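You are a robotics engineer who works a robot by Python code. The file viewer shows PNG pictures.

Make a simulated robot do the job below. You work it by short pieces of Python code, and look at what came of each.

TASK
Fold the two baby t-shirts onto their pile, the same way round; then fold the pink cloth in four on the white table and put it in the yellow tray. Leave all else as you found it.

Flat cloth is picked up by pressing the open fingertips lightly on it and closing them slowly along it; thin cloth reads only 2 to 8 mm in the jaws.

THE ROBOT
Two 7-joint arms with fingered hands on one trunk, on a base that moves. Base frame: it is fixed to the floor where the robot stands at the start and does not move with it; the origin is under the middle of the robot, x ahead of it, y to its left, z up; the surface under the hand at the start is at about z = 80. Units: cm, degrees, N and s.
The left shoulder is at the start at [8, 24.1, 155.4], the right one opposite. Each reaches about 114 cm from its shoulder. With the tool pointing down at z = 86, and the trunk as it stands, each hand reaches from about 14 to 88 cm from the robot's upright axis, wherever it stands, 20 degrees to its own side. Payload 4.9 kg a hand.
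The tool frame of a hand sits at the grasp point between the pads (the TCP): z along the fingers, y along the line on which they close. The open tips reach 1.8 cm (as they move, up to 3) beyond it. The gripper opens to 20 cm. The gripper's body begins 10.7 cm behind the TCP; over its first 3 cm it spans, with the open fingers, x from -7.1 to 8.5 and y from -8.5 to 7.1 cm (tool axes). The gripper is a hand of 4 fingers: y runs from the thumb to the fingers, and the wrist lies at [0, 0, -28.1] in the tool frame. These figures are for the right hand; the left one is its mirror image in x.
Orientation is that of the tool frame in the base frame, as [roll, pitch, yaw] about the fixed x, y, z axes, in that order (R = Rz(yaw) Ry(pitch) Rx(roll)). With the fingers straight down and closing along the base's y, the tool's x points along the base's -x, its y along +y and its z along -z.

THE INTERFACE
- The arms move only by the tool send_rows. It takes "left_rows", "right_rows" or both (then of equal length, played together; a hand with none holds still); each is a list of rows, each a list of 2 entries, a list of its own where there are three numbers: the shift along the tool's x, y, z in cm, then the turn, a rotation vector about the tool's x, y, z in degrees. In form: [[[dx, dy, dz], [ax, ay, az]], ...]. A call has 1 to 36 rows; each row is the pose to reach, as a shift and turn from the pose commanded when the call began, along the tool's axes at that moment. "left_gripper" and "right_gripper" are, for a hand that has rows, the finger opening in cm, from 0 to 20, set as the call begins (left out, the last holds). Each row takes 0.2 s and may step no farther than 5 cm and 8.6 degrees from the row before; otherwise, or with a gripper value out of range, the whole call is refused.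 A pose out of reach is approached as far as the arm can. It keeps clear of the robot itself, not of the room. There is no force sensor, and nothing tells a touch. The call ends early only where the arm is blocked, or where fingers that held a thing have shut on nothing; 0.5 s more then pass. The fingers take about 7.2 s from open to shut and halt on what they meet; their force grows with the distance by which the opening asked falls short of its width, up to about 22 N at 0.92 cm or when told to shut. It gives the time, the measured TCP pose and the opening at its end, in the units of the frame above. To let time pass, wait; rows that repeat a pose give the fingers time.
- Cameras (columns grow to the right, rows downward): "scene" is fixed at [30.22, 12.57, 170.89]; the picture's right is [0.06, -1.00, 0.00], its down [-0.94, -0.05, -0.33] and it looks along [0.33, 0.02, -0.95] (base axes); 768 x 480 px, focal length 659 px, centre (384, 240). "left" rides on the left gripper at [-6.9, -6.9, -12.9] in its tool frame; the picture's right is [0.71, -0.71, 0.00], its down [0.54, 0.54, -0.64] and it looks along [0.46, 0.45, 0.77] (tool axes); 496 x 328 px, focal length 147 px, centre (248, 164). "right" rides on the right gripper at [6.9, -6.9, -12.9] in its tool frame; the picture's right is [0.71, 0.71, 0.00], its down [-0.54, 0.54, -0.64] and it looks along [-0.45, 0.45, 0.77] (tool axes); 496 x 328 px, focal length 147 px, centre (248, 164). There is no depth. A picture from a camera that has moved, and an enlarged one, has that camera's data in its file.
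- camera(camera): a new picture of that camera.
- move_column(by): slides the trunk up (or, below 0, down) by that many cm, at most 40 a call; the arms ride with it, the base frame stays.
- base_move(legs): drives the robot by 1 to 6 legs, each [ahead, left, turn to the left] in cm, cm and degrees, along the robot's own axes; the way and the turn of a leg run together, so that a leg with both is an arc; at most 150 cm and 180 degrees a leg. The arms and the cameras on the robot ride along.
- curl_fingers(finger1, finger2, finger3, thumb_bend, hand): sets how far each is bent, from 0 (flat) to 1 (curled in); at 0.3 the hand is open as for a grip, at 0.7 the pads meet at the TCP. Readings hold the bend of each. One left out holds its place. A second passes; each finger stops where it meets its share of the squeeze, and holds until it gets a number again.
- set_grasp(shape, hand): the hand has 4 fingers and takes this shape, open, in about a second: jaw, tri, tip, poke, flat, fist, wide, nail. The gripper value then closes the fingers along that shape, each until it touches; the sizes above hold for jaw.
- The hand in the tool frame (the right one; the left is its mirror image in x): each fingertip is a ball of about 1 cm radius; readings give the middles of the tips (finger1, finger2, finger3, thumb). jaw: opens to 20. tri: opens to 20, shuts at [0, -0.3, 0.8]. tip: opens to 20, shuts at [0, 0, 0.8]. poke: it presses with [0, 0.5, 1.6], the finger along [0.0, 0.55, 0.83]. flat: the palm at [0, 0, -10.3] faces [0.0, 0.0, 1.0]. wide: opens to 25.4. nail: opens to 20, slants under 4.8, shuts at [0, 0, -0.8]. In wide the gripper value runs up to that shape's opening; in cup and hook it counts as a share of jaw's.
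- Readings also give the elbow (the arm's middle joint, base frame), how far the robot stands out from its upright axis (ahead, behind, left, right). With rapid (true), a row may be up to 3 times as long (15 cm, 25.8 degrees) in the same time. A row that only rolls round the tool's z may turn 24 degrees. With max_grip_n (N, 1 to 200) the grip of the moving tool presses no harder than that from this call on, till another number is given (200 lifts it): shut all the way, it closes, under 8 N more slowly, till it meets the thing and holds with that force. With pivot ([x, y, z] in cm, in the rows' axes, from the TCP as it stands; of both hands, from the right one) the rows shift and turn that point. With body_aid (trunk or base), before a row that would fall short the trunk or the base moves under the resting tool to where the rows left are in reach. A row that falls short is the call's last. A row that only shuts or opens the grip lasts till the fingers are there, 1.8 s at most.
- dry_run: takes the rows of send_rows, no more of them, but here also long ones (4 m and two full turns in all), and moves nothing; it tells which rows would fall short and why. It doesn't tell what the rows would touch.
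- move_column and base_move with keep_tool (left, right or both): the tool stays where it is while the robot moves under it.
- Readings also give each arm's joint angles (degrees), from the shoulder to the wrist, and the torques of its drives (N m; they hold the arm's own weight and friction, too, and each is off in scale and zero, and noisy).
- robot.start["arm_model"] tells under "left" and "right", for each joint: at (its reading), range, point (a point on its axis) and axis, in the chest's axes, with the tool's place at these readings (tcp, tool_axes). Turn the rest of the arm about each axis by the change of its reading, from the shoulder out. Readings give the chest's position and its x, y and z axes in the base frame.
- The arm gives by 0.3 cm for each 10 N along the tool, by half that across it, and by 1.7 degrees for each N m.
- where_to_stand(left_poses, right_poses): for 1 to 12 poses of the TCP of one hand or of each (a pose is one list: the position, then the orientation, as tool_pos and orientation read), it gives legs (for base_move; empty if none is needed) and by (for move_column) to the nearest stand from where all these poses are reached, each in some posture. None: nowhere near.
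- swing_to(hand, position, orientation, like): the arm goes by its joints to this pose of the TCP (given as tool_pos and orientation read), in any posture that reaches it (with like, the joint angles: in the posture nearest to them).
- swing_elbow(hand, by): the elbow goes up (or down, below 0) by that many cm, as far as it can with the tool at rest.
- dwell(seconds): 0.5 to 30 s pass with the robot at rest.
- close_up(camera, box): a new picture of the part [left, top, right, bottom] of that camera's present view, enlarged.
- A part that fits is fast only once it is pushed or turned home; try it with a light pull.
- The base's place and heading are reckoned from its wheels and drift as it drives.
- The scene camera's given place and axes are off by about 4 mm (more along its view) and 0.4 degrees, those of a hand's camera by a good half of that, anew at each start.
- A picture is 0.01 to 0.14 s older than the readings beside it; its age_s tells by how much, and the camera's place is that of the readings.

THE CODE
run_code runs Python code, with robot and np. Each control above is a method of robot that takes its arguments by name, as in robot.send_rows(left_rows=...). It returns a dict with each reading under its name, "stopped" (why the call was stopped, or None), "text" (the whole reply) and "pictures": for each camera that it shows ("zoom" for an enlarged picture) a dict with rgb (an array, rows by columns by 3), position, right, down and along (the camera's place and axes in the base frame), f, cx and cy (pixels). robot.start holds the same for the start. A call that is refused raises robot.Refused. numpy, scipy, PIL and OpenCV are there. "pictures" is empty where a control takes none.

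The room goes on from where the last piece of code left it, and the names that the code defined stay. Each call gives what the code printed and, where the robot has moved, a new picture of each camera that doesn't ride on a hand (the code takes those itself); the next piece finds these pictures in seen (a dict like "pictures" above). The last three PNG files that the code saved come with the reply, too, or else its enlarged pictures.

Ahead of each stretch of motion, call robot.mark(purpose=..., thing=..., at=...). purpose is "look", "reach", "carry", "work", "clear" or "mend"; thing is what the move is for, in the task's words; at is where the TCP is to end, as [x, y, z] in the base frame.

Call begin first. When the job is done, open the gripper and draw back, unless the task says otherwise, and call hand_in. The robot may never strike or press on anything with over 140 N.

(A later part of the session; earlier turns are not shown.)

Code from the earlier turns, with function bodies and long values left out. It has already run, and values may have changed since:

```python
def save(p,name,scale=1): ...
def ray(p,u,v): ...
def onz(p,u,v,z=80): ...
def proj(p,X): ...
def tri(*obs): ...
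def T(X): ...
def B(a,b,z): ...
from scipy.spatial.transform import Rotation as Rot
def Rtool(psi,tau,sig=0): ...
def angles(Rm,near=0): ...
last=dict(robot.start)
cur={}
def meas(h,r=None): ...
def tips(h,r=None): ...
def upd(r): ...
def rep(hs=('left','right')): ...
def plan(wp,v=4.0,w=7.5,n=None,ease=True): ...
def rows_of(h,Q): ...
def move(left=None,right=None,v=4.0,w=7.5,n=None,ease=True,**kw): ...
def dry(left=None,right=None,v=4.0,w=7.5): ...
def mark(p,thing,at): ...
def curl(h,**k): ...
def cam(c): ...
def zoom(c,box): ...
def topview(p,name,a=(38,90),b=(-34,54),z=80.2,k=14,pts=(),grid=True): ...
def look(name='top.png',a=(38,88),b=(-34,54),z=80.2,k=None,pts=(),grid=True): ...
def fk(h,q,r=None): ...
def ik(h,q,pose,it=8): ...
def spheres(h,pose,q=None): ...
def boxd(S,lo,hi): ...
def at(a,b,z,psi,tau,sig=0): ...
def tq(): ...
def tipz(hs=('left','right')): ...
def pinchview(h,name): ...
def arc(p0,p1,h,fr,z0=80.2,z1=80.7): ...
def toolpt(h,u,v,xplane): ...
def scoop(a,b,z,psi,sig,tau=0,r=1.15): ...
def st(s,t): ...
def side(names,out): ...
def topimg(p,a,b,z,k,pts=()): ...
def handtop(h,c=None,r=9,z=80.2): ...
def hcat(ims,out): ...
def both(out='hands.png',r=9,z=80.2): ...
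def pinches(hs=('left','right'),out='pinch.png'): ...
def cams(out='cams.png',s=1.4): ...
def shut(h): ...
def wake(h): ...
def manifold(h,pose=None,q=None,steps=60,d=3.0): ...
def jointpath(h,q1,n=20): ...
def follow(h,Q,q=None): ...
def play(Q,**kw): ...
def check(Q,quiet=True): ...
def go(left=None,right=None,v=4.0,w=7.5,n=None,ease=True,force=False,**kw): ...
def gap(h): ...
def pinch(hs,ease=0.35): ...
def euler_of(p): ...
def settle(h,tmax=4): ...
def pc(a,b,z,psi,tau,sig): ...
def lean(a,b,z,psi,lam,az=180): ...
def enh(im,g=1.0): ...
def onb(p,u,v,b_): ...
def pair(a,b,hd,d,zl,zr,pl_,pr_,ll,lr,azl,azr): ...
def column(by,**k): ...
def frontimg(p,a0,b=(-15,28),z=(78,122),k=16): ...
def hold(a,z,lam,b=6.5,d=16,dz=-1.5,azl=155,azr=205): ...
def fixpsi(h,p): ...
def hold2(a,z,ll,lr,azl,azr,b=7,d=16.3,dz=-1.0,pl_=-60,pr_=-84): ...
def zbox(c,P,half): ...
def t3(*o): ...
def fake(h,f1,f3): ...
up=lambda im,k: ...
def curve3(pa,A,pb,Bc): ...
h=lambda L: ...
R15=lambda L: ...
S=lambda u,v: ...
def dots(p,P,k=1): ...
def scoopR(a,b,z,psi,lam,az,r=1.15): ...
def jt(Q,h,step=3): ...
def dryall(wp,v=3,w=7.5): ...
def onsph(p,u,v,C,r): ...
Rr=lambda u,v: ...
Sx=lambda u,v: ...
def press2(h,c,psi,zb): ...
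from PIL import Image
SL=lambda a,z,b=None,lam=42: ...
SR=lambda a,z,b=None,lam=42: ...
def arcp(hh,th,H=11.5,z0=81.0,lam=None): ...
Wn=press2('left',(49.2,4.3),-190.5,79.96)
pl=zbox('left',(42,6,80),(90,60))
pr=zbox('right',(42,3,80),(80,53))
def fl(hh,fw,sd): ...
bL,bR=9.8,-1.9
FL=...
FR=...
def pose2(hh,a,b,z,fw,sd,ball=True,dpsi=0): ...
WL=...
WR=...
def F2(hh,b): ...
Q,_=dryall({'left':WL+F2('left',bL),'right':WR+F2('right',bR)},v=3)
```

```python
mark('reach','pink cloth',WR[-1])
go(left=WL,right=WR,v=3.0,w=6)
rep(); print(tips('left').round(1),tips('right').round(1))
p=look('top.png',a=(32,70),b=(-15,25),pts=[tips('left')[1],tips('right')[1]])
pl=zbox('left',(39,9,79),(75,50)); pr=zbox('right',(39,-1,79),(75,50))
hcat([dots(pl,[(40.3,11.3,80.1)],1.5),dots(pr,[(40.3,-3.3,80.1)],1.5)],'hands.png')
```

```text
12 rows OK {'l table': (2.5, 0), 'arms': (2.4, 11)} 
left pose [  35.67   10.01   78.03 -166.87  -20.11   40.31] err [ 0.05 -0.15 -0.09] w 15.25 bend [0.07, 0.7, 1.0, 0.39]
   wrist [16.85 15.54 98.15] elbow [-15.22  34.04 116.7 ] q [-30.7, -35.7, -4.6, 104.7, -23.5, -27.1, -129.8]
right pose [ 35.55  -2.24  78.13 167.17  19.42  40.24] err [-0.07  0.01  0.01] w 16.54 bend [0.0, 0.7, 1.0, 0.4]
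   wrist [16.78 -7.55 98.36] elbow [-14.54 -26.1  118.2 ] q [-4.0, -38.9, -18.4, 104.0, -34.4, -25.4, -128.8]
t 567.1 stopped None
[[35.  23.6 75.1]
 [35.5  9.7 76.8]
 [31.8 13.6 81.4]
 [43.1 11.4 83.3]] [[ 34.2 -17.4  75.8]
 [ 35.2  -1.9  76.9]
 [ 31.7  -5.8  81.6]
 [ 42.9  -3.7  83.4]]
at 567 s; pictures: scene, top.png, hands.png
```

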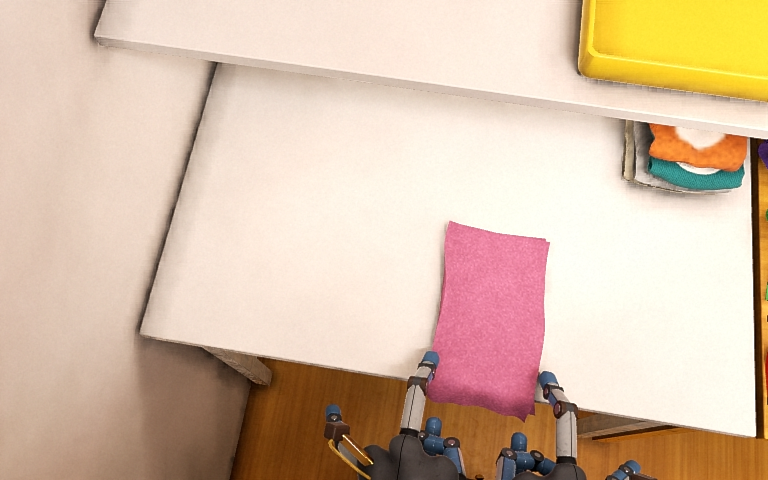

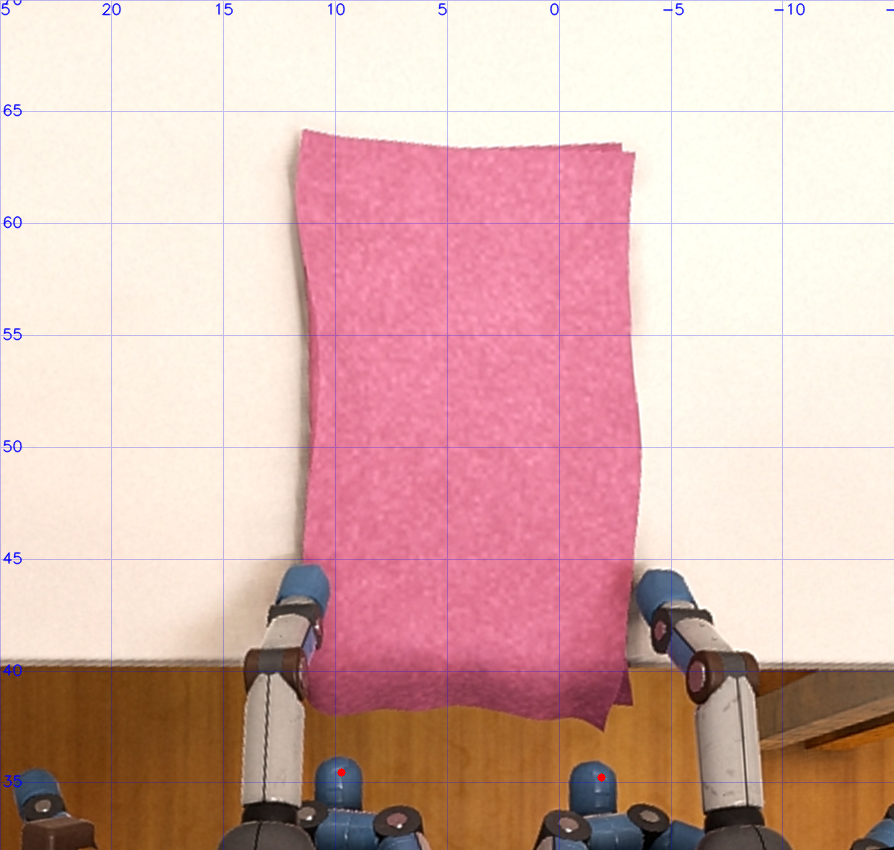

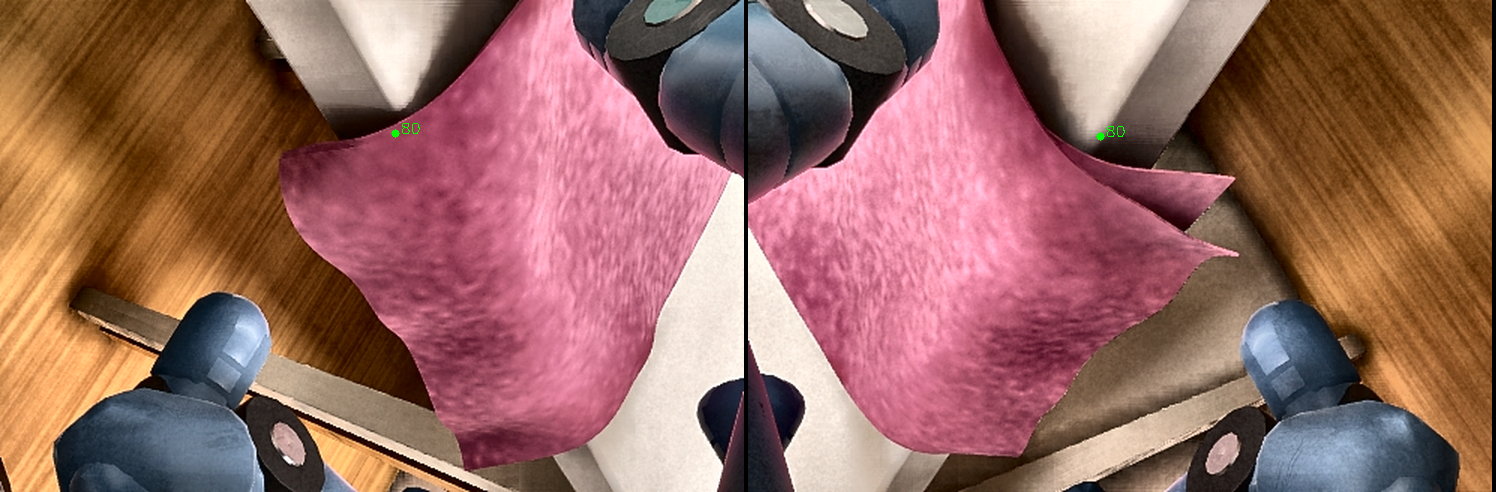

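```python
ps=cam('scene')
def S_(x,y): return proj(ps,B(70-y/22.37,25-x/22.37,80.2))
print('R top',t3((ps,*S_(605,731)),(pr,(1239-748)/1.5,255/1.5)), t3((pl,464/1.5,470/1.5),(pr,(1239-748)/1.5,255/1.5)))
print('R bot',t3((ps,*S_(633,705)),(pr,(1235-748)/1.5,177/1.5)))
print('L',t3((pl,280/1.5,155/1.5),(pr,(1020-748)/1.5,457/1.5)), t3((ps,*S_(312,706)),(pl,280/1.5,160/1.5)), t3((ps,*S_(330,716)),(pl,297/1.5,230/1.5)))
```

```text
R top (array([37.5, -2.6, 77.4]), [[-0.3, 0.7], [-1.1, -2.5]]) (array([37.5, -2.5, 77.4]), [[-1.6, 1.3], [-2.2, -2.1]])
R bot (array([38.7, -3.8, 77.6]), [[-0.2, 0.4], [-0.6, -1.7]])
L (array([39. , 11.5, 77.2]), [[-11.6, 10.5], [-7.9, -5.4]]) (array([39.1, 11.1, 77.3]), [[-1.3, -2.7], [-1.9, 12.1]]) (array([38.3, 10.1, 77.8]), [[-0.2, -0.6], [-0.7, 2.6]])
at 567 s; pictures: none, as the robot has not moved
```

```python
def ona(p,u,v,a):
    o,d=ray(p,u,v); o=T(o); d=T(o*0+np.array(p['position'])+d)-o
    return o+d*(a-o[0])/d[0]
for (u,v) in [(338,135),(290,65),(246,2)]: print('L low edge',ona(pl,u/1.5,v/1.5,40.3).round(2))
for (u,v) in [(1155,166),(1215,80),(1268,3)]: print('R low edge',ona(pr,(u-748)/1.5,v/1.5,40.3).round(2))
for (u,v) in [(385,105),(325,5)]: print('L top edge',T(onz(pl,u/1.5,v/1.5,80.05)).round(2))
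for (u,v) in [(1100,140),(1180,5)]: print('R top edge',T(onz(pr,(u-748)/1.5,v/1.5,80.05)).round(2))
```

```text
L low edge [40.3  11.21 78.44]
L low edge [40.3  13.21 78.42]
L low edge [40.3  14.74 78.39]
R low edge [40.3  -2.25 77.9 ]
R low edge [40.3  -4.94 77.9 ]
R low edge [40.3  -6.91 77.93]
L top edge [40.47 11.91 80.05]
L top edge [40.45 14.32 80.05]
R top edge [40.3  -3.19 80.05]
R top edge [40.33 -6.54 80.05]
at 567 s; pictures: none, as the robot has not moved
```

```python
bL,bR=9.75,-1.45
WL=[pose2('left',a_,bL,z_,f_,15) for a_,z_,f_ in[(36.6,76.0,45),(38.4,75.8,46),(39.9,75.9,46),(39.75,76.7,45),(38.9,77.5,44),(38.45,78.7,43),(38.45,80.0,42)]]
WR=[pose2('right',a_,bR,z_,f_,15) for a_,z_,f_ in[(36.4,75.9,45),(38.2,75.7,46),(39.7,75.9,46),(39.55,76.8,45),(38.8,77.7,44),(38.4,78.8,43),(38.4,80.0,42)]]
Q=dry(left=WL,right=WR,v=1.0); check(Q,False)
mark('reach','pink cloth',WR[-1])
go(left=WL,right=WR,v=1.0,force=True)
print(tips('left').round(1),tips('right').round(1))
pl=zbox('left',(39,9,80),(75,50)); pr=zbox('right',(38.5,-1,80),(75,50))
hcat([up(enh(pl['rgb']),1.5),up(enh(pr['rgb']),1.5)],'hands.png')
p=look('top.png',a=(32,70),b=(-15,25),pts=[tips('left')[1],tips('right')[1]])
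```

```text
12 rows: every row is in reach
left fingertips at the last pose, as now bent (base frame): [[40.4, 19.6, 78.3], [39.4, 5.7, 80.0], [36.2, 10.0, 84.6], [47.1, 6.7, 86.4]]
right fingertips at the last pose, as now bent (base frame): [[35.3, -20.7, 78.8], [38.1, -5.4, 80.1], [34.1, -8.9, 84.7], [45.4, -7.8, 86.6]]
12 rows OK {'l shelf': (30.1, 11), 'l wall': (11.9, 11), 'l table': (0.1, 5), 'l ik': (-0.0, 11), 'l lim': (30.7, 0), 'r shelf': (30.2, 11), 'r wall': (49.1, 3), 'r table': (1.0, 5), 'r ik': (-0.0, 11), 'r lim': (27.5, 0), 'arms': (1.6, 5)} {'left': [-34.0, -34.0, -1.0, 109.0, -19.0, -33.0, -133.0], 'right': [-7.0, -36.0, -17.0, 108.0, -29.0, -32.0, -132.0]}
12 rows OK {'l table': (0.1, 5), 'r table': (1.0, 5), 'arms': (1.6, 5)} 
[[38.2 23.6 78.3]
 [38.7  9.7 80. ]
 [35.  13.6 84.6]
 [46.3 11.4 86.5]] [[ 37.3 -17.   78.9]
 [ 38.4  -1.5  80.1]
 [ 34.8  -5.4  84.7]
 [ 46.   -3.3  86.6]]
at 570 s; pictures: scene, hands.png, top.png
```

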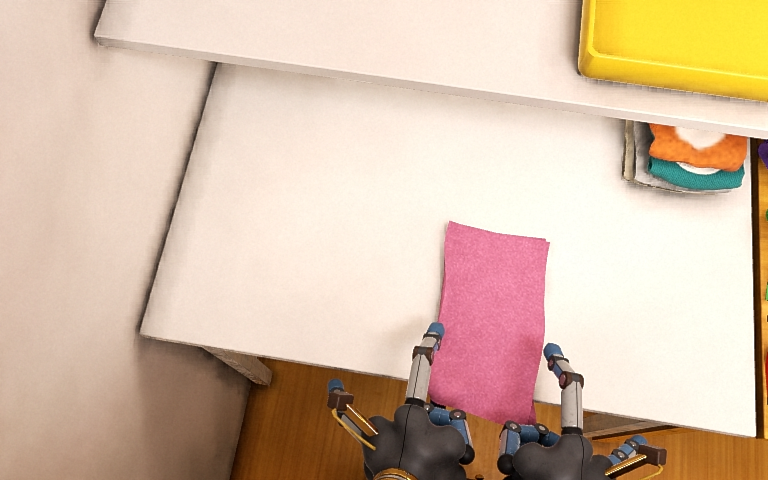

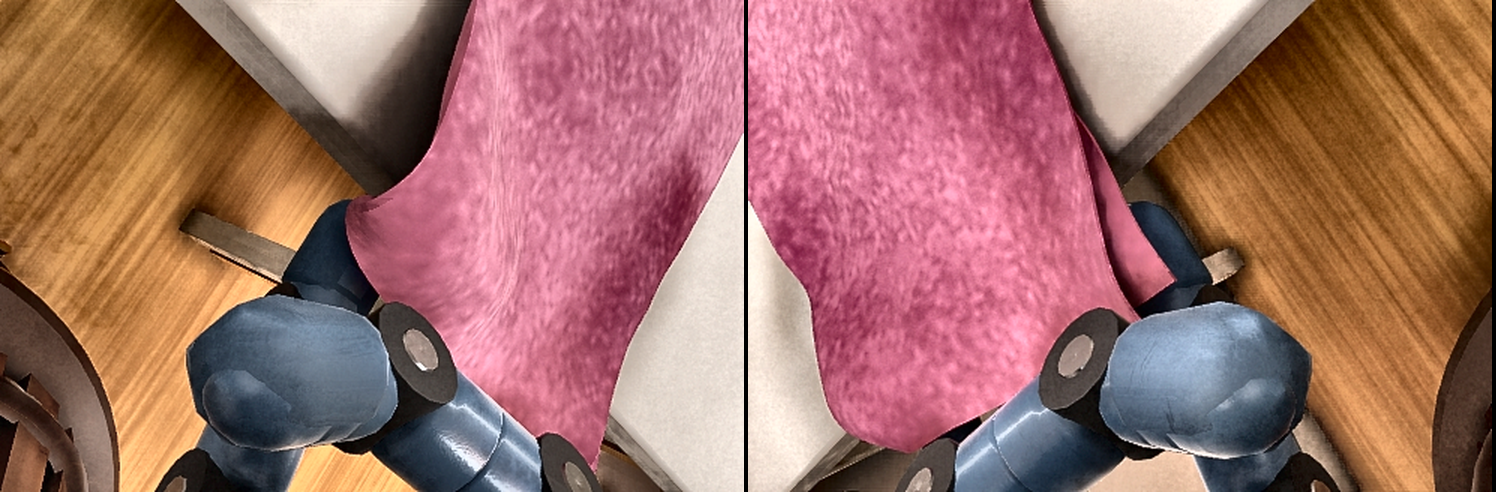

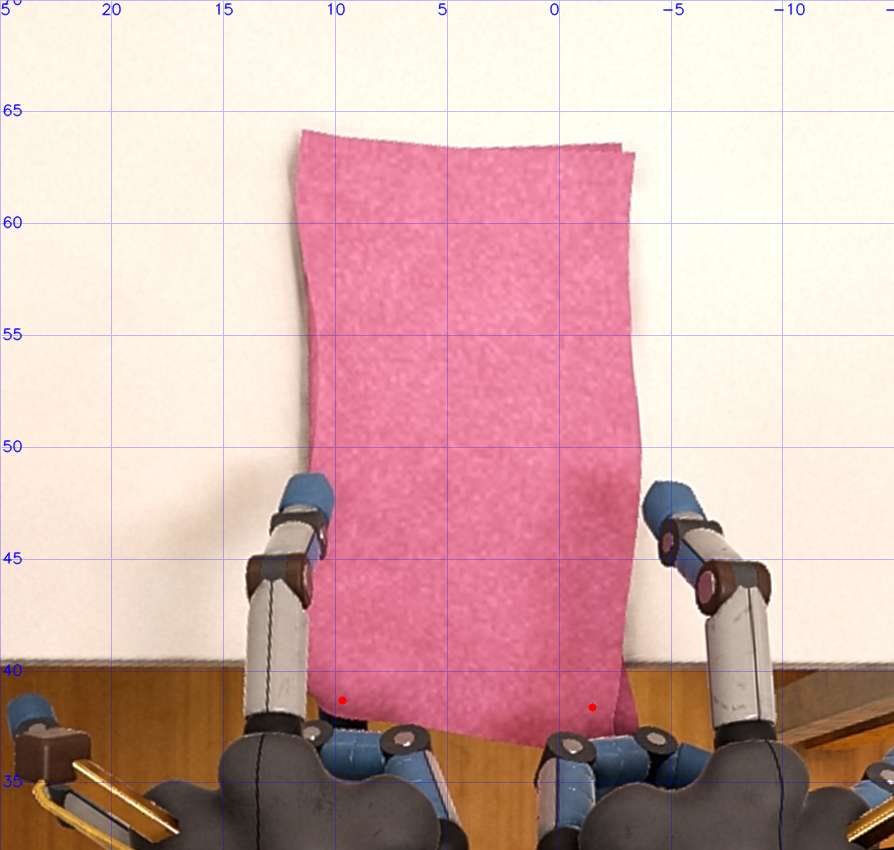

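```python
z1=zbox('scene',(38.5,8,81),(48,30)); z2=zbox('left',(38.7,9.7,81),(42,28)); z3=zbox('right',(38.7,9.7,81),(48,32))
hcat([enh(z1['rgb']),up(enh(z2['rgb']),1.4)],'hands.png'); Image.fromarray(dots(z3,[(38.7,9.7,81),(40.3,11.2,80.1)],1.5)).save('l.png')
```

```text
at 570 s; pictures: hands.png, l.png
```

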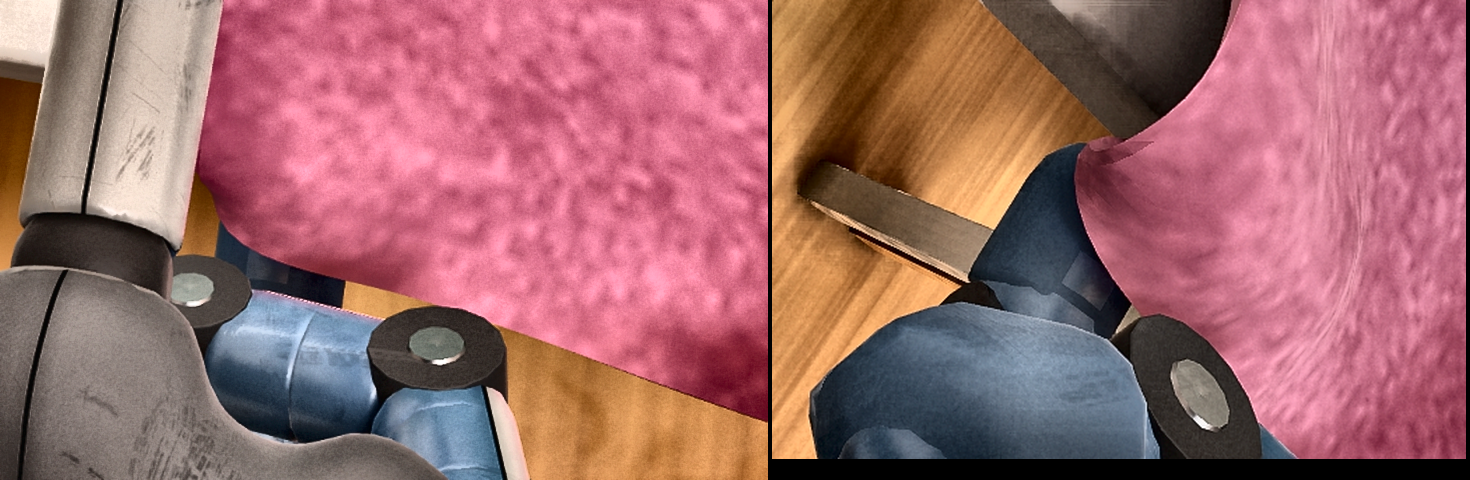

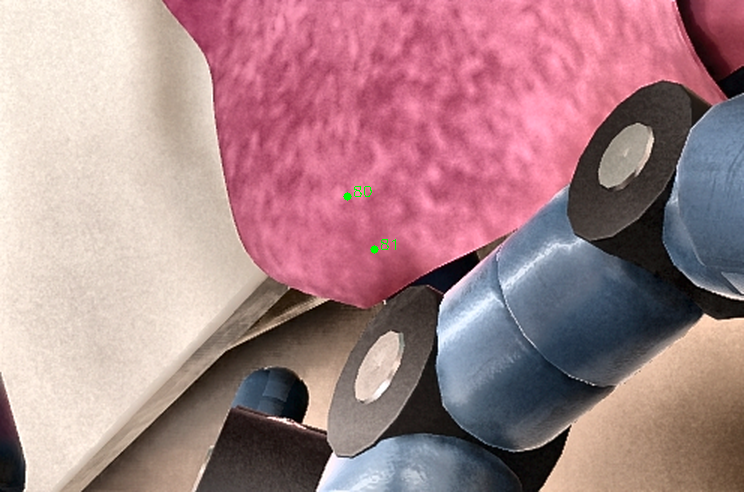

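```python
curl('right',finger2=0.70,thumb_bend=0.72); curl('left',finger2=0.70,thumb_bend=0.72)
settle('left'); settle('right')
pl=zbox('left',(39,9,80),(75,50)); pr=zbox('right',(38.5,-1,80),(75,50))
hcat([up(enh(pl['rgb']),1.5),up(enh(pr['rgb']),1.5)],'hands.png')
p=look('top.png',a=(32,70),b=(-15,25),pts=[tips('left')[1],tips('right')[1]])
```

```text
left gap 0.58 [0.07, 0.7, 1.0, 0.7] [[-0.04, 0.97, 0.77], [-0.07, -1.6, 0.97]]
right gap 0.02 [0.0, 0.68, 1.0, 0.7] [[0.02, 1.31, 0.88], [0.02, -0.69, 0.58]]
at 574 s; pictures: scene, hands.png, top.png
```

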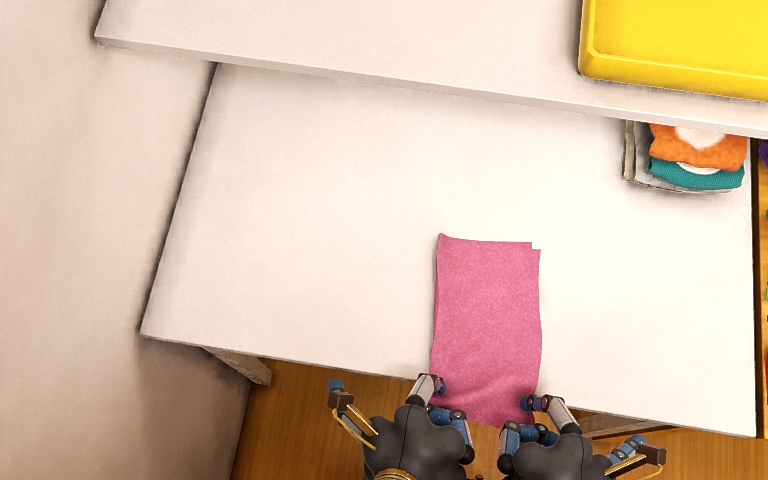

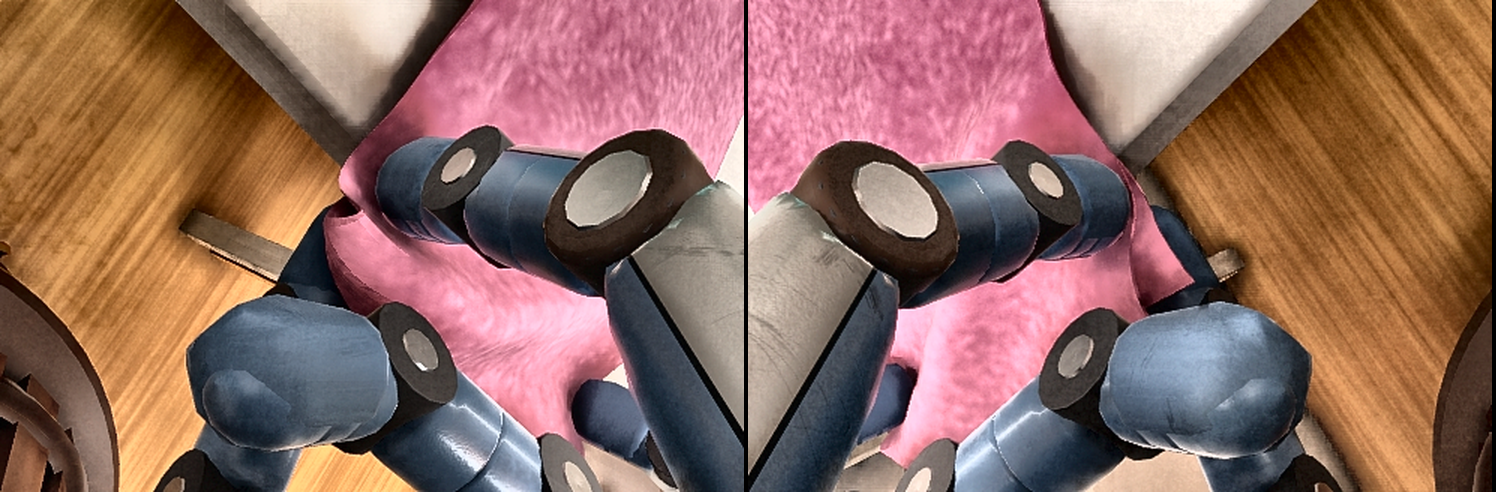

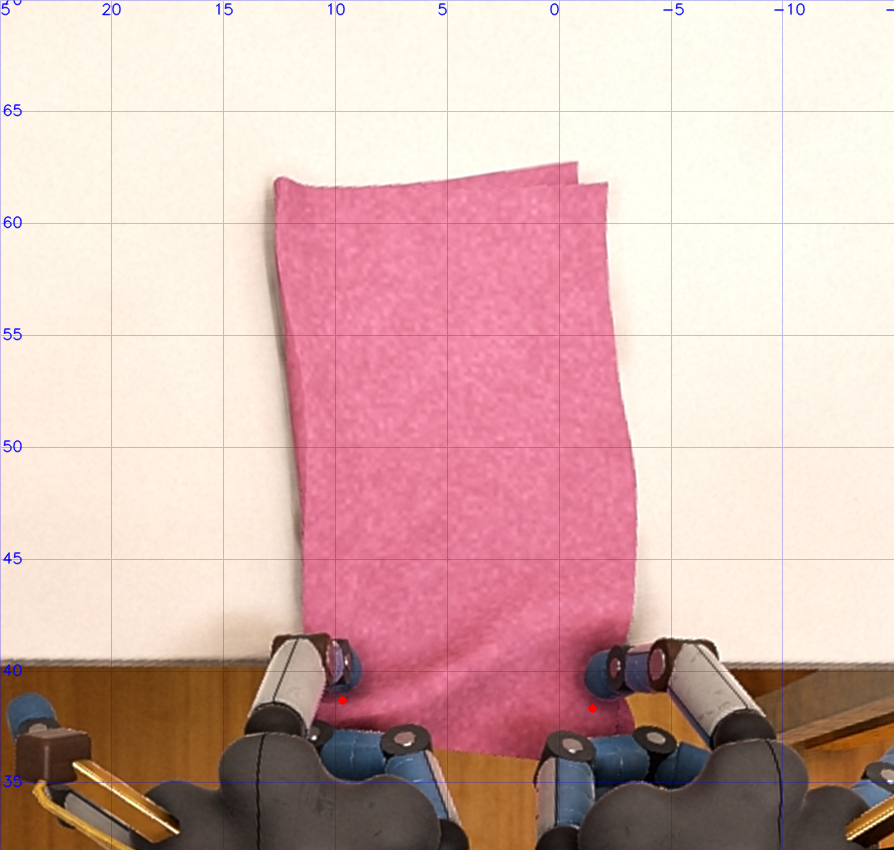

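```python
def A2(hh,L): return [pose2(hh,a_,b_,z_,f_,s_,False) for a_,b_,z_,f_,s_ in L]
WL=A2('left',[(40.3,9.9,84.0,39,14),(43.2,10.0,87.3,28,13),(47.3,10.2,89.2,16,12),(51.3,10.4,89.4,4,11.5)])
WR=A2('right',[(40.1,-1.6,84.0,39,14),(43.0,-1.5,87.3,28,13),(47.3,-1.3,89.2,16,12),(51.6,-1.1,89.4,4,11.5)])
Q=dry(left=WL,right=WR,v=1.6,w=5); check(Q,False)
mark('work','pink cloth',WR[-1])
go(left=WL,right=WR,v=1.6,w=5)
for hh in('left','right'): print(hh,gap(hh),last[hh+'_bend'])
pl=zbox('left',(53,10,85),(105,70)); pr=zbox('right',(53,-1,85),(105,70))
hcat([up(enh(pl['rgb']),1.5),up(enh(pr['rgb']),1.5)],'hands.png')
hcat([topimg(cam('left'),(42,68),(-6,18),80.4,26),topimg(cam('right'),(42,68),(-8,16),80.4,26)],'l.png')
```

```text
13 rows: every row is in reach
left fingertips at the last pose, as now bent (base frame): [[53.4, 19.0, 88.3], [50.8, 5.1, 89.0], [52.1, 8.9, 95.1], [52.7, 5.0, 89.5]]
right fingertips at the last pose, as now bent (base frame): [[49.4, -21.8, 89.1], [49.9, -6.1, 89.2], [50.3, -10.1, 95.2], [51.7, -6.4, 89.6]]
13 rows OK {'l shelf': (10.1, 12), 'l wall': (10.8, 3), 'l table': (1.0, 1), 'l ik': (-0.0, 12), 'l lim': (5.9, 12), 'r shelf': (9.9, 12), 'r wall': (37.3, 12), 'r table': (1.8, 1), 'r ik': (-0.0, 12), 'r lim': (16.7, 12), 'arms': (1.7, 3)} {'left': [-41.0, -0.0, 24.0, 105.0, 11.0, -99.0, -166.0], 'right': [-18.0, -3.0, 2.0, 108.0, 9.0, -97.0, -155.0]}
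13 rows OK {'l table': (1.0, 1), 'l lim': (5.9, 12), 'r table': (1.8, 1), 'arms': (1.7, 3)} 
left -0.037603505914258095 [0.07, 0.68, 1.0, 0.71]
right -0.03974491455830864 [0.0, 0.68, 1.0, 0.71]
at 578 s; pictures: scene, hands.png, l.png
```

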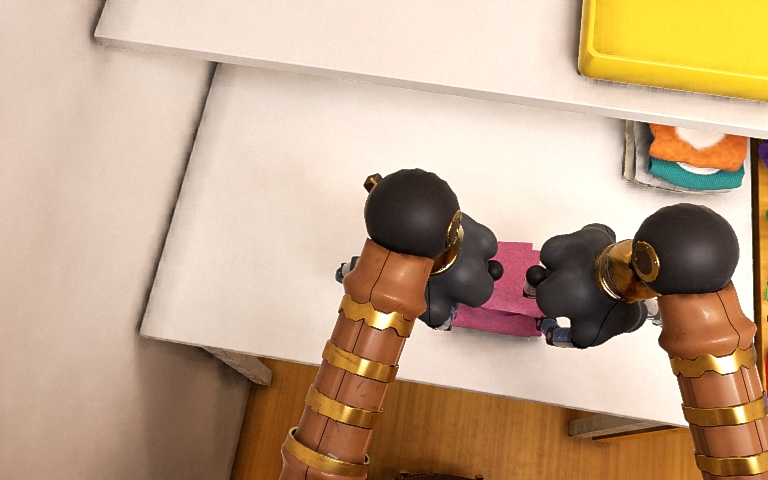

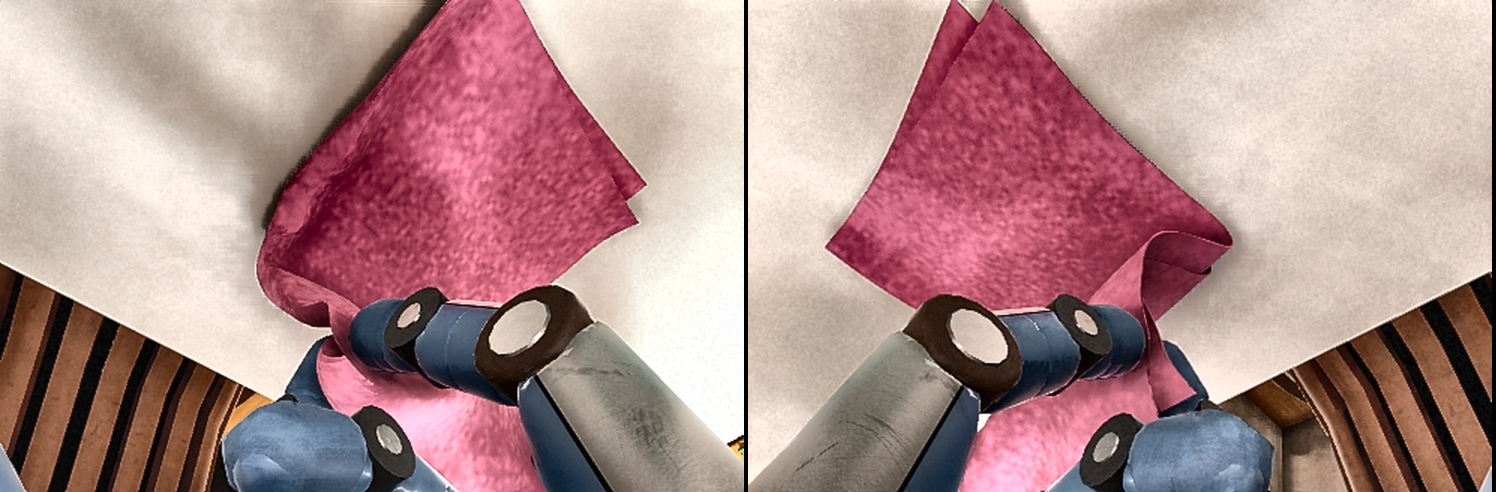

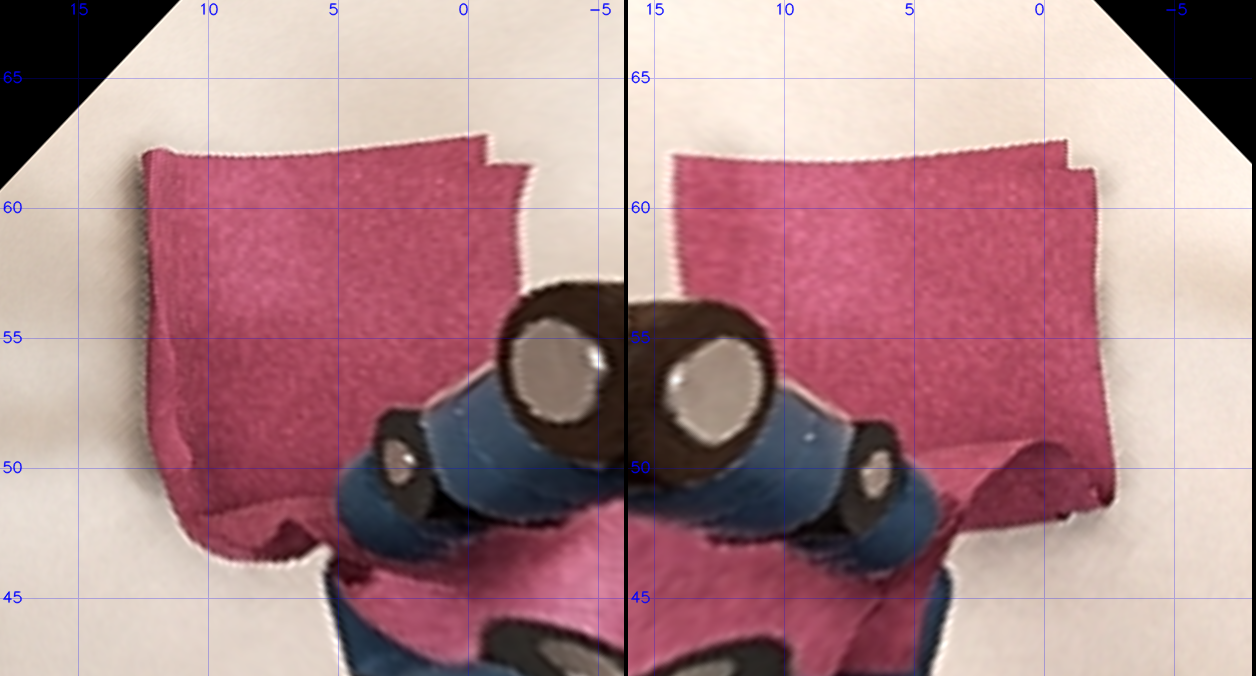

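```python
WL=A2('left',[(54.7,10.7,86.9,-1,11.5),(56.1,10.8,84.7,-3,11.5),(56.5,10.8,82.9,-3,11)])
WR=A2('right',[(55.0,-0.9,86.9,-1,11.5),(56.4,-0.8,84.7,-3,11.5),(56.8,-0.8,82.9,-3,11)])
Q=dry(left=WL,right=WR,v=1.4,w=5); check(Q,False)
mark('work','pink cloth',WR[-1])
go(left=WL,right=WR,v=1.4,w=5)
for hh in('left','right'): print(hh,gap(hh),last[hh+'_bend'])
pl=zbox('left',(55,10,82),(105,70)); pr=zbox('right',(55,-1,82),(105,70))
hcat([up(enh(pl['rgb']),1.5),up(enh(pr['rgb']),1.5)],'hands.png')
p=look('top.png',a=(40,70),b=(-12,22))
```

```text
9 rows: every row is in reach
left fingertips at the last pose, as now bent (base frame): [[58.9, 18.8, 81.9], [56.0, 5.0, 82.7], [58.1, 8.6, 88.7], [58.0, 4.9, 83.0]]
right fingertips at the last pose, as now bent (base frame): [[55.0, -22.0, 82.8], [55.1, -6.4, 82.8], [56.3, -10.3, 88.7], [57.0, -6.6, 83.1]]
9 rows OK {'l shelf': (3.1, 8), 'l wall': (22.4, 0), 'l table': (0.9, 8), 'l ik': (-0.1, 5), 'l lim': (0.0, 5), 'r shelf': (2.8, 8), 'r wall': (30.4, 8), 'r table': (1.7, 8), 'r ik': (-0.0, 8), 'r lim': (11.6, 8), 'arms': (1.7, 8)} {'left': [-26.0, 10.0, 13.0, 85.0, 9.0, -96.0, -172.0], 'right': [-16.0, 7.0, 3.0, 88.0, 11.0, -94.0, -160.0]}
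9 rows OK {'l shelf': (3.1, 8), 'l table': (0.9, 8), 'l ik': (-0.1, 5), 'l lim': (0.0, 5), 'r shelf': (2.8, 8), 'r table': (1.7, 8), 'arms': (1.7, 8)} 
left -0.037603505914260094 [0.07, 0.68, 1.0, 0.71]
right -0.039744914558317745 [0.0, 0.68, 1.0, 0.71]
at 580 s; pictures: scene, hands.png, top.png
```

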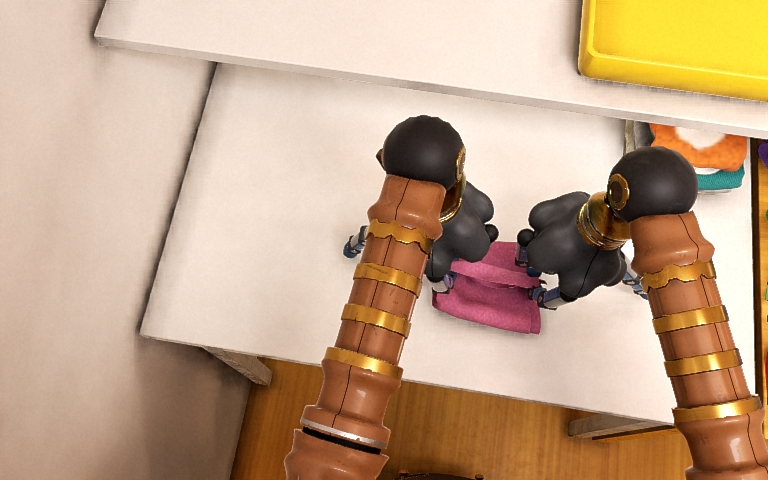

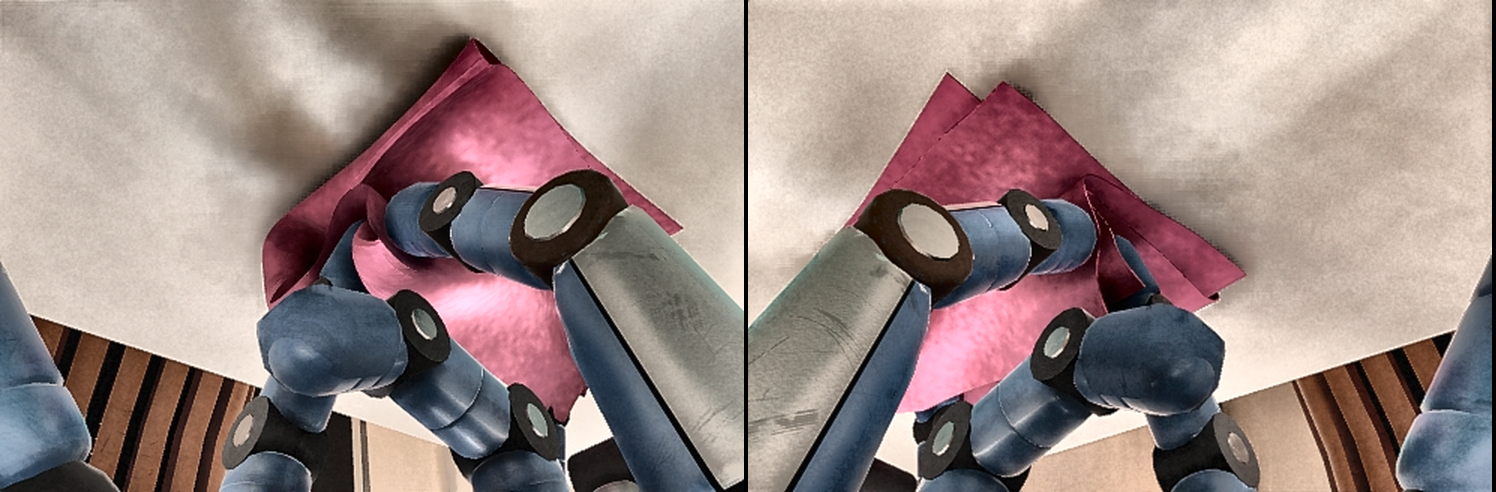

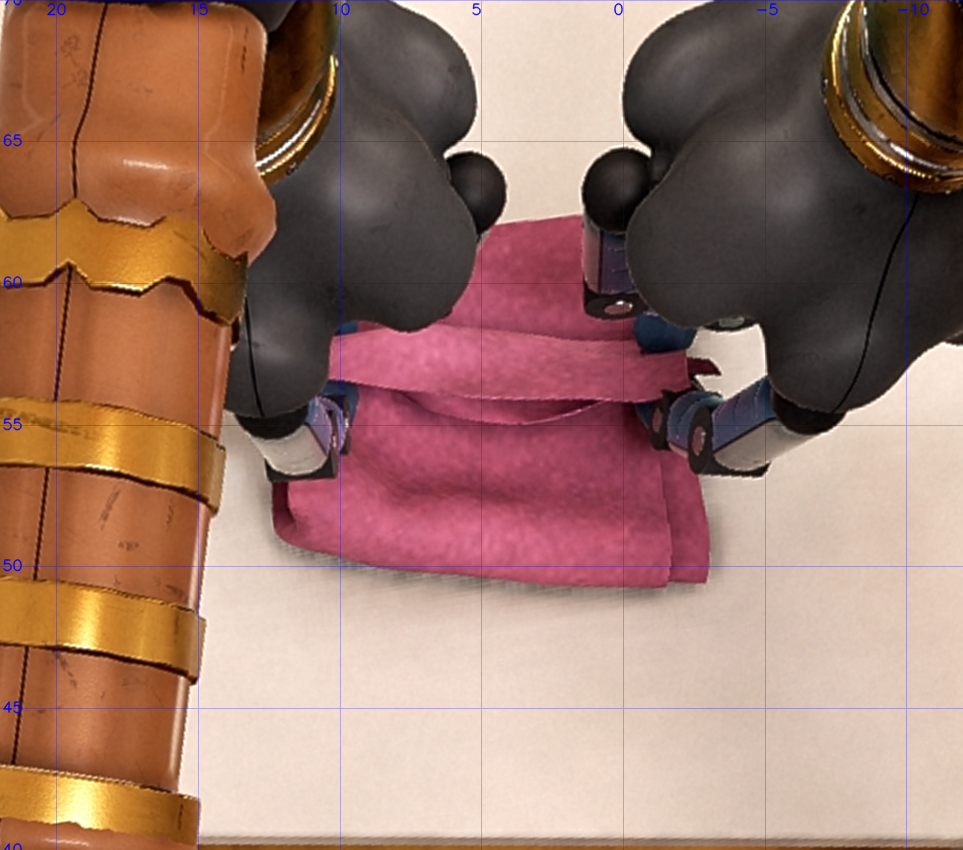

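```python
mark('clear','pink cloth',cur['right'])
curl('left',thumb_bend=0.40); curl('right',thumb_bend=0.40)
print(tips('left').round(1),tips('right').round(1))
pl=zbox('left',(56,10,82),(105,70)); pr=zbox('right',(56,-1,82),(105,70))
hcat([up(enh(pl['rgb']),1.5),up(enh(pr['rgb']),1.5)],'hands.png')
p=look('top.png',a=(40,70),b=(-12,22))
```

```text
[[56.7 24.6 81.9]
 [55.6 10.6 82.8]
 [56.9 14.4 88.7]
 [65.1 10.5 82.3]] [[ 56.9 -16.3  82.7]
 [ 55.7  -0.8  82.8]
 [ 57.1  -4.5  88.7]
 [ 61.1  -0.7  82.3]]
at 584 s; pictures: scene, hands.png, top.png
```

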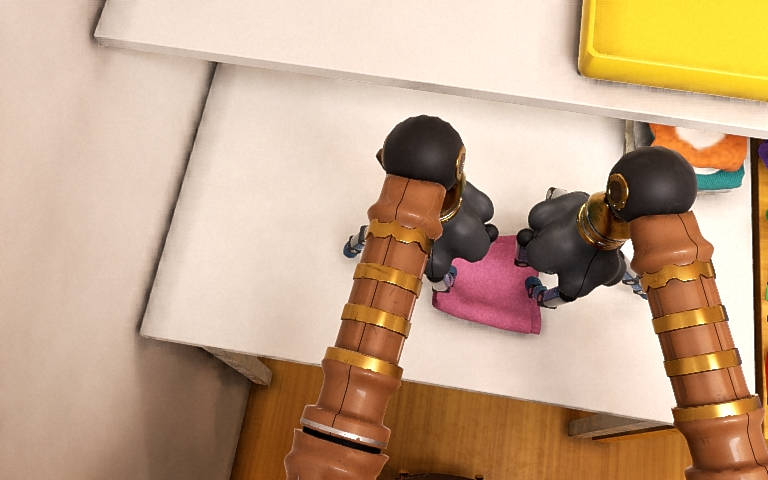

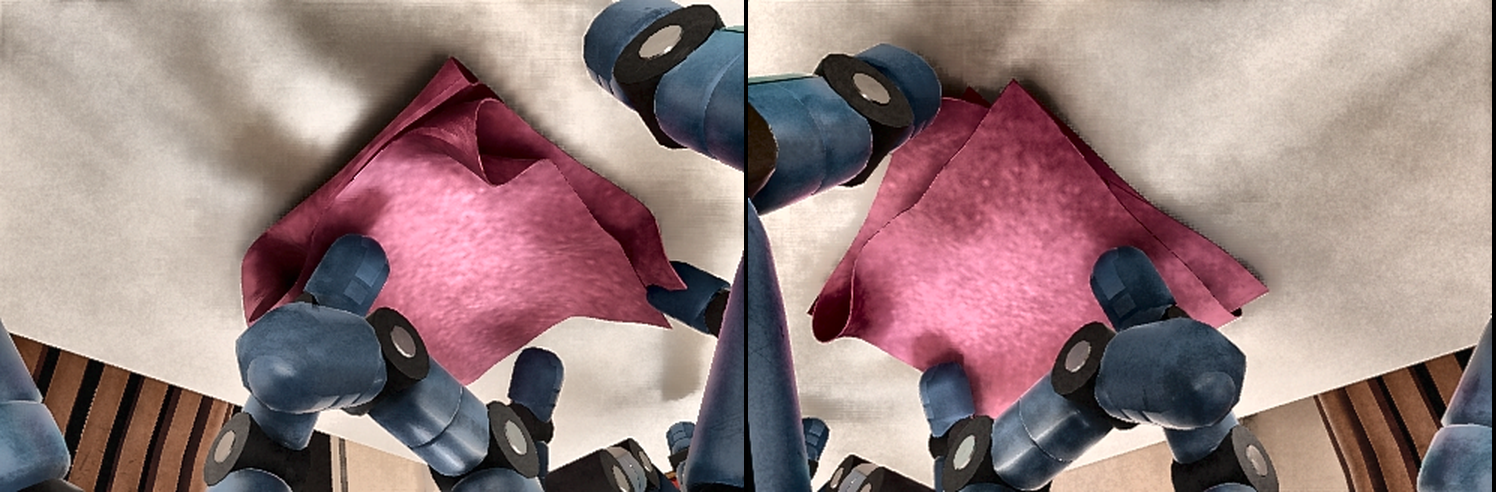

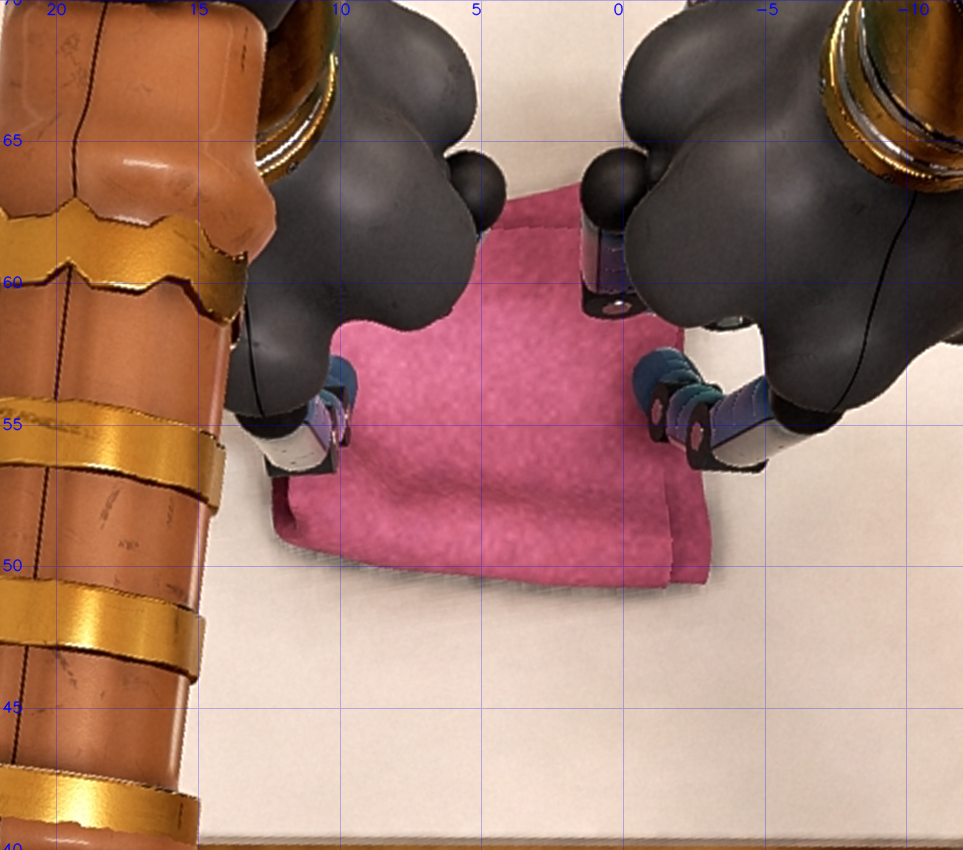

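```python
WL=[pose2('left',55.3,10.6,85.5,-1,9), pose2('left',54.6,7.5,86,0,3), pose2('left',54.3,5.0,84.5,0,0)]
WR=[pose2('right',55.0,-2.2,85.5,1,10), pose2('right',48,-11,88,16,5,dpsi=-4), pose2('right',38,-15,86.5,33,0,dpsi=-6)]
Q=dry(left=WL,right=WR,v=3); check(Q,False)
mark('clear','pink cloth',WR[-1])
go(left=WL,right=WR,v=3)
curl('left',thumb_bend=0.53)
print(tips('left').round(1), last['left_fingertips'])
pl=zbox('left',(56,5,81),(120,80)); pr=zbox('right',(56,5,81),(60,40))
hcat([up(enh(pl['rgb']),1.5),up(enh(pr['rgb']),1.5)],'hands.png')
hcat([topimg(cam('left'),(44,68),(-8,18),80.6,26)],'l.png')
```

```text
11 rows: every row is in reach
left fingertips at the last pose, as now bent (base frame): [[57.1, 13.1, 86.2], [54.7, -0.7, 84.4], [56.0, 1.8, 90.9], [64.1, -1.6, 84.4]]
right fingertips at the last pose, as now bent (base frame): [[32.6, -33.6, 89.6], [36.4, -18.8, 86.6], [33.2, -20.8, 92.6], [44.1, -20.4, 91.5]]
11 rows OK {'l shelf': (3.5, 0), 'l wall': (23.0, 0), 'l table': (2.0, 0), 'l ik': (-0.0, 10), 'l lim': (0.2, 0), 'r shelf': (3.5, 0), 'r wall': (30.8, 0), 'r table': (2.7, 0), 'r ik': (-0.0, 10), 'r lim': (12.0, 0), 'arms': (1.8, 0)} {'left': [-41.0, 11.0, 16.0, 87.0, -3.0, -97.0, -161.0], 'right': [-16.0, -39.0, -6.0, 125.0, -24.0, -59.0, -141.0]}
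11 rows OK {'l shelf': (3.5, 0), 'l table': (2.0, 0), 'l lim': (0.2, 0), 'r shelf': (3.5, 0), 'r table': (2.7, 0), 'arms': (1.8, 0)} 
[[55.4 18.7 86.1]
 [54.5  4.8 84.4]
 [55.4  7.5 90.9]
 [60.7  4.9 84.4]] [[-13.87, 0.04, -0.98], [0.04, 0.98, 0.8], [-2.59, 0.04, -5.76], [0.01, -5.18, 0.77]]
at 588 s; pictures: scene, hands.png, l.png
```

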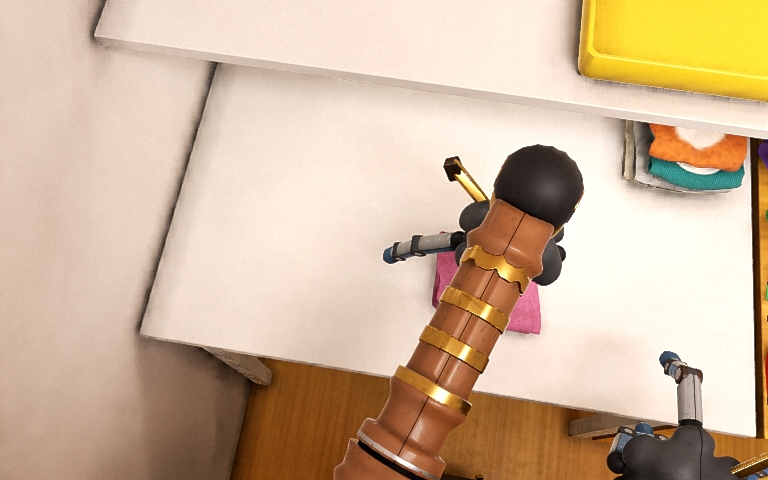

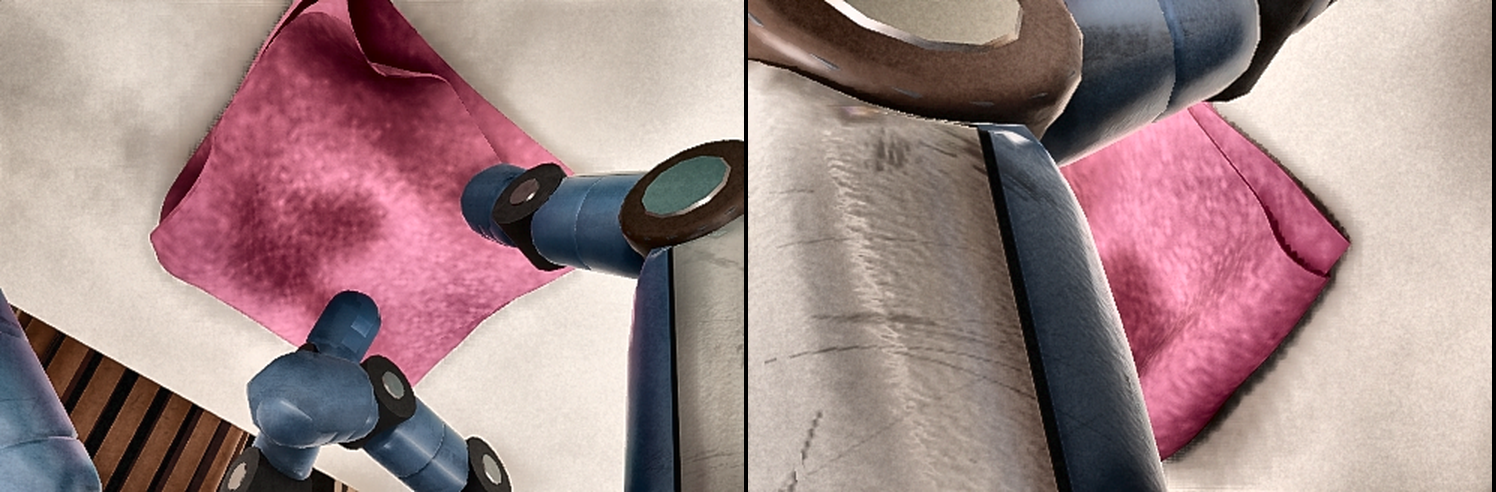

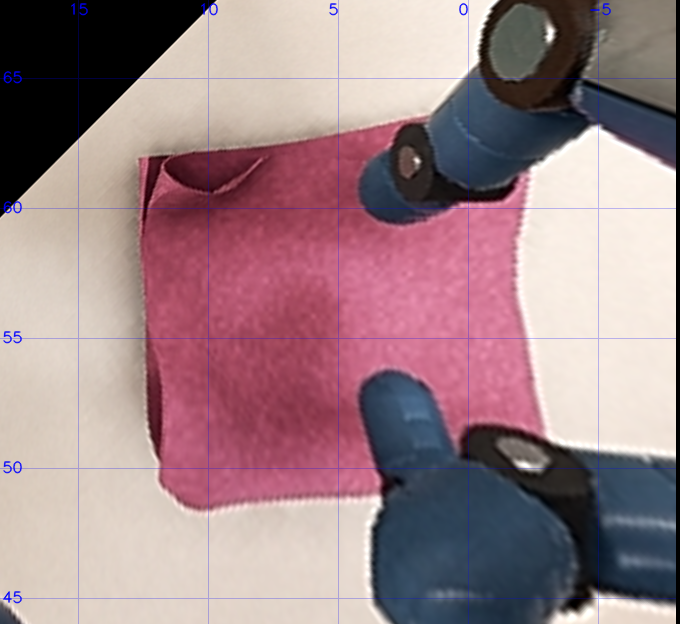

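```python
Wp=press2('left',(57.2,4.9),-180,80.08); We=press2('left',(44.7,4.7),-180,80.06)
mark('work','pink cloth',We)
go(left=[Wp],v=1.3); tipz(['left'])
go(left=[We],v=1.6); tipz(['left'])
pl=zbox('left',(43,5,81),(120,80)); pr=zbox('right',(42,5,81),(75,50))
hcat([up(enh(pl['rgb']),1.5),up(enh(pr['rgb']),1.5)],'hands.png')
p=look('top.png',a=(32,62),b=(-12,22),pts=tips('left')[[1,3]])
```

```text
5 rows OK {'l table': (1.8, 4)} 
   left tip bottoms [80.24 80.29] dz 0.16 dang [ 0.1 -0.2  0.5] gap 4.16 [0.07, 0.7, 1.0, 0.53]
10 rows OK {'l table': (1.7, 3)} 
   left tip bottoms [80.24 80.31] dz 0.19 dang [ 0.1 -0.3  0.9] gap 4.23 [0.07, 0.7, 1.0, 0.53]
at 592 s; pictures: scene, hands.png, top.png
```

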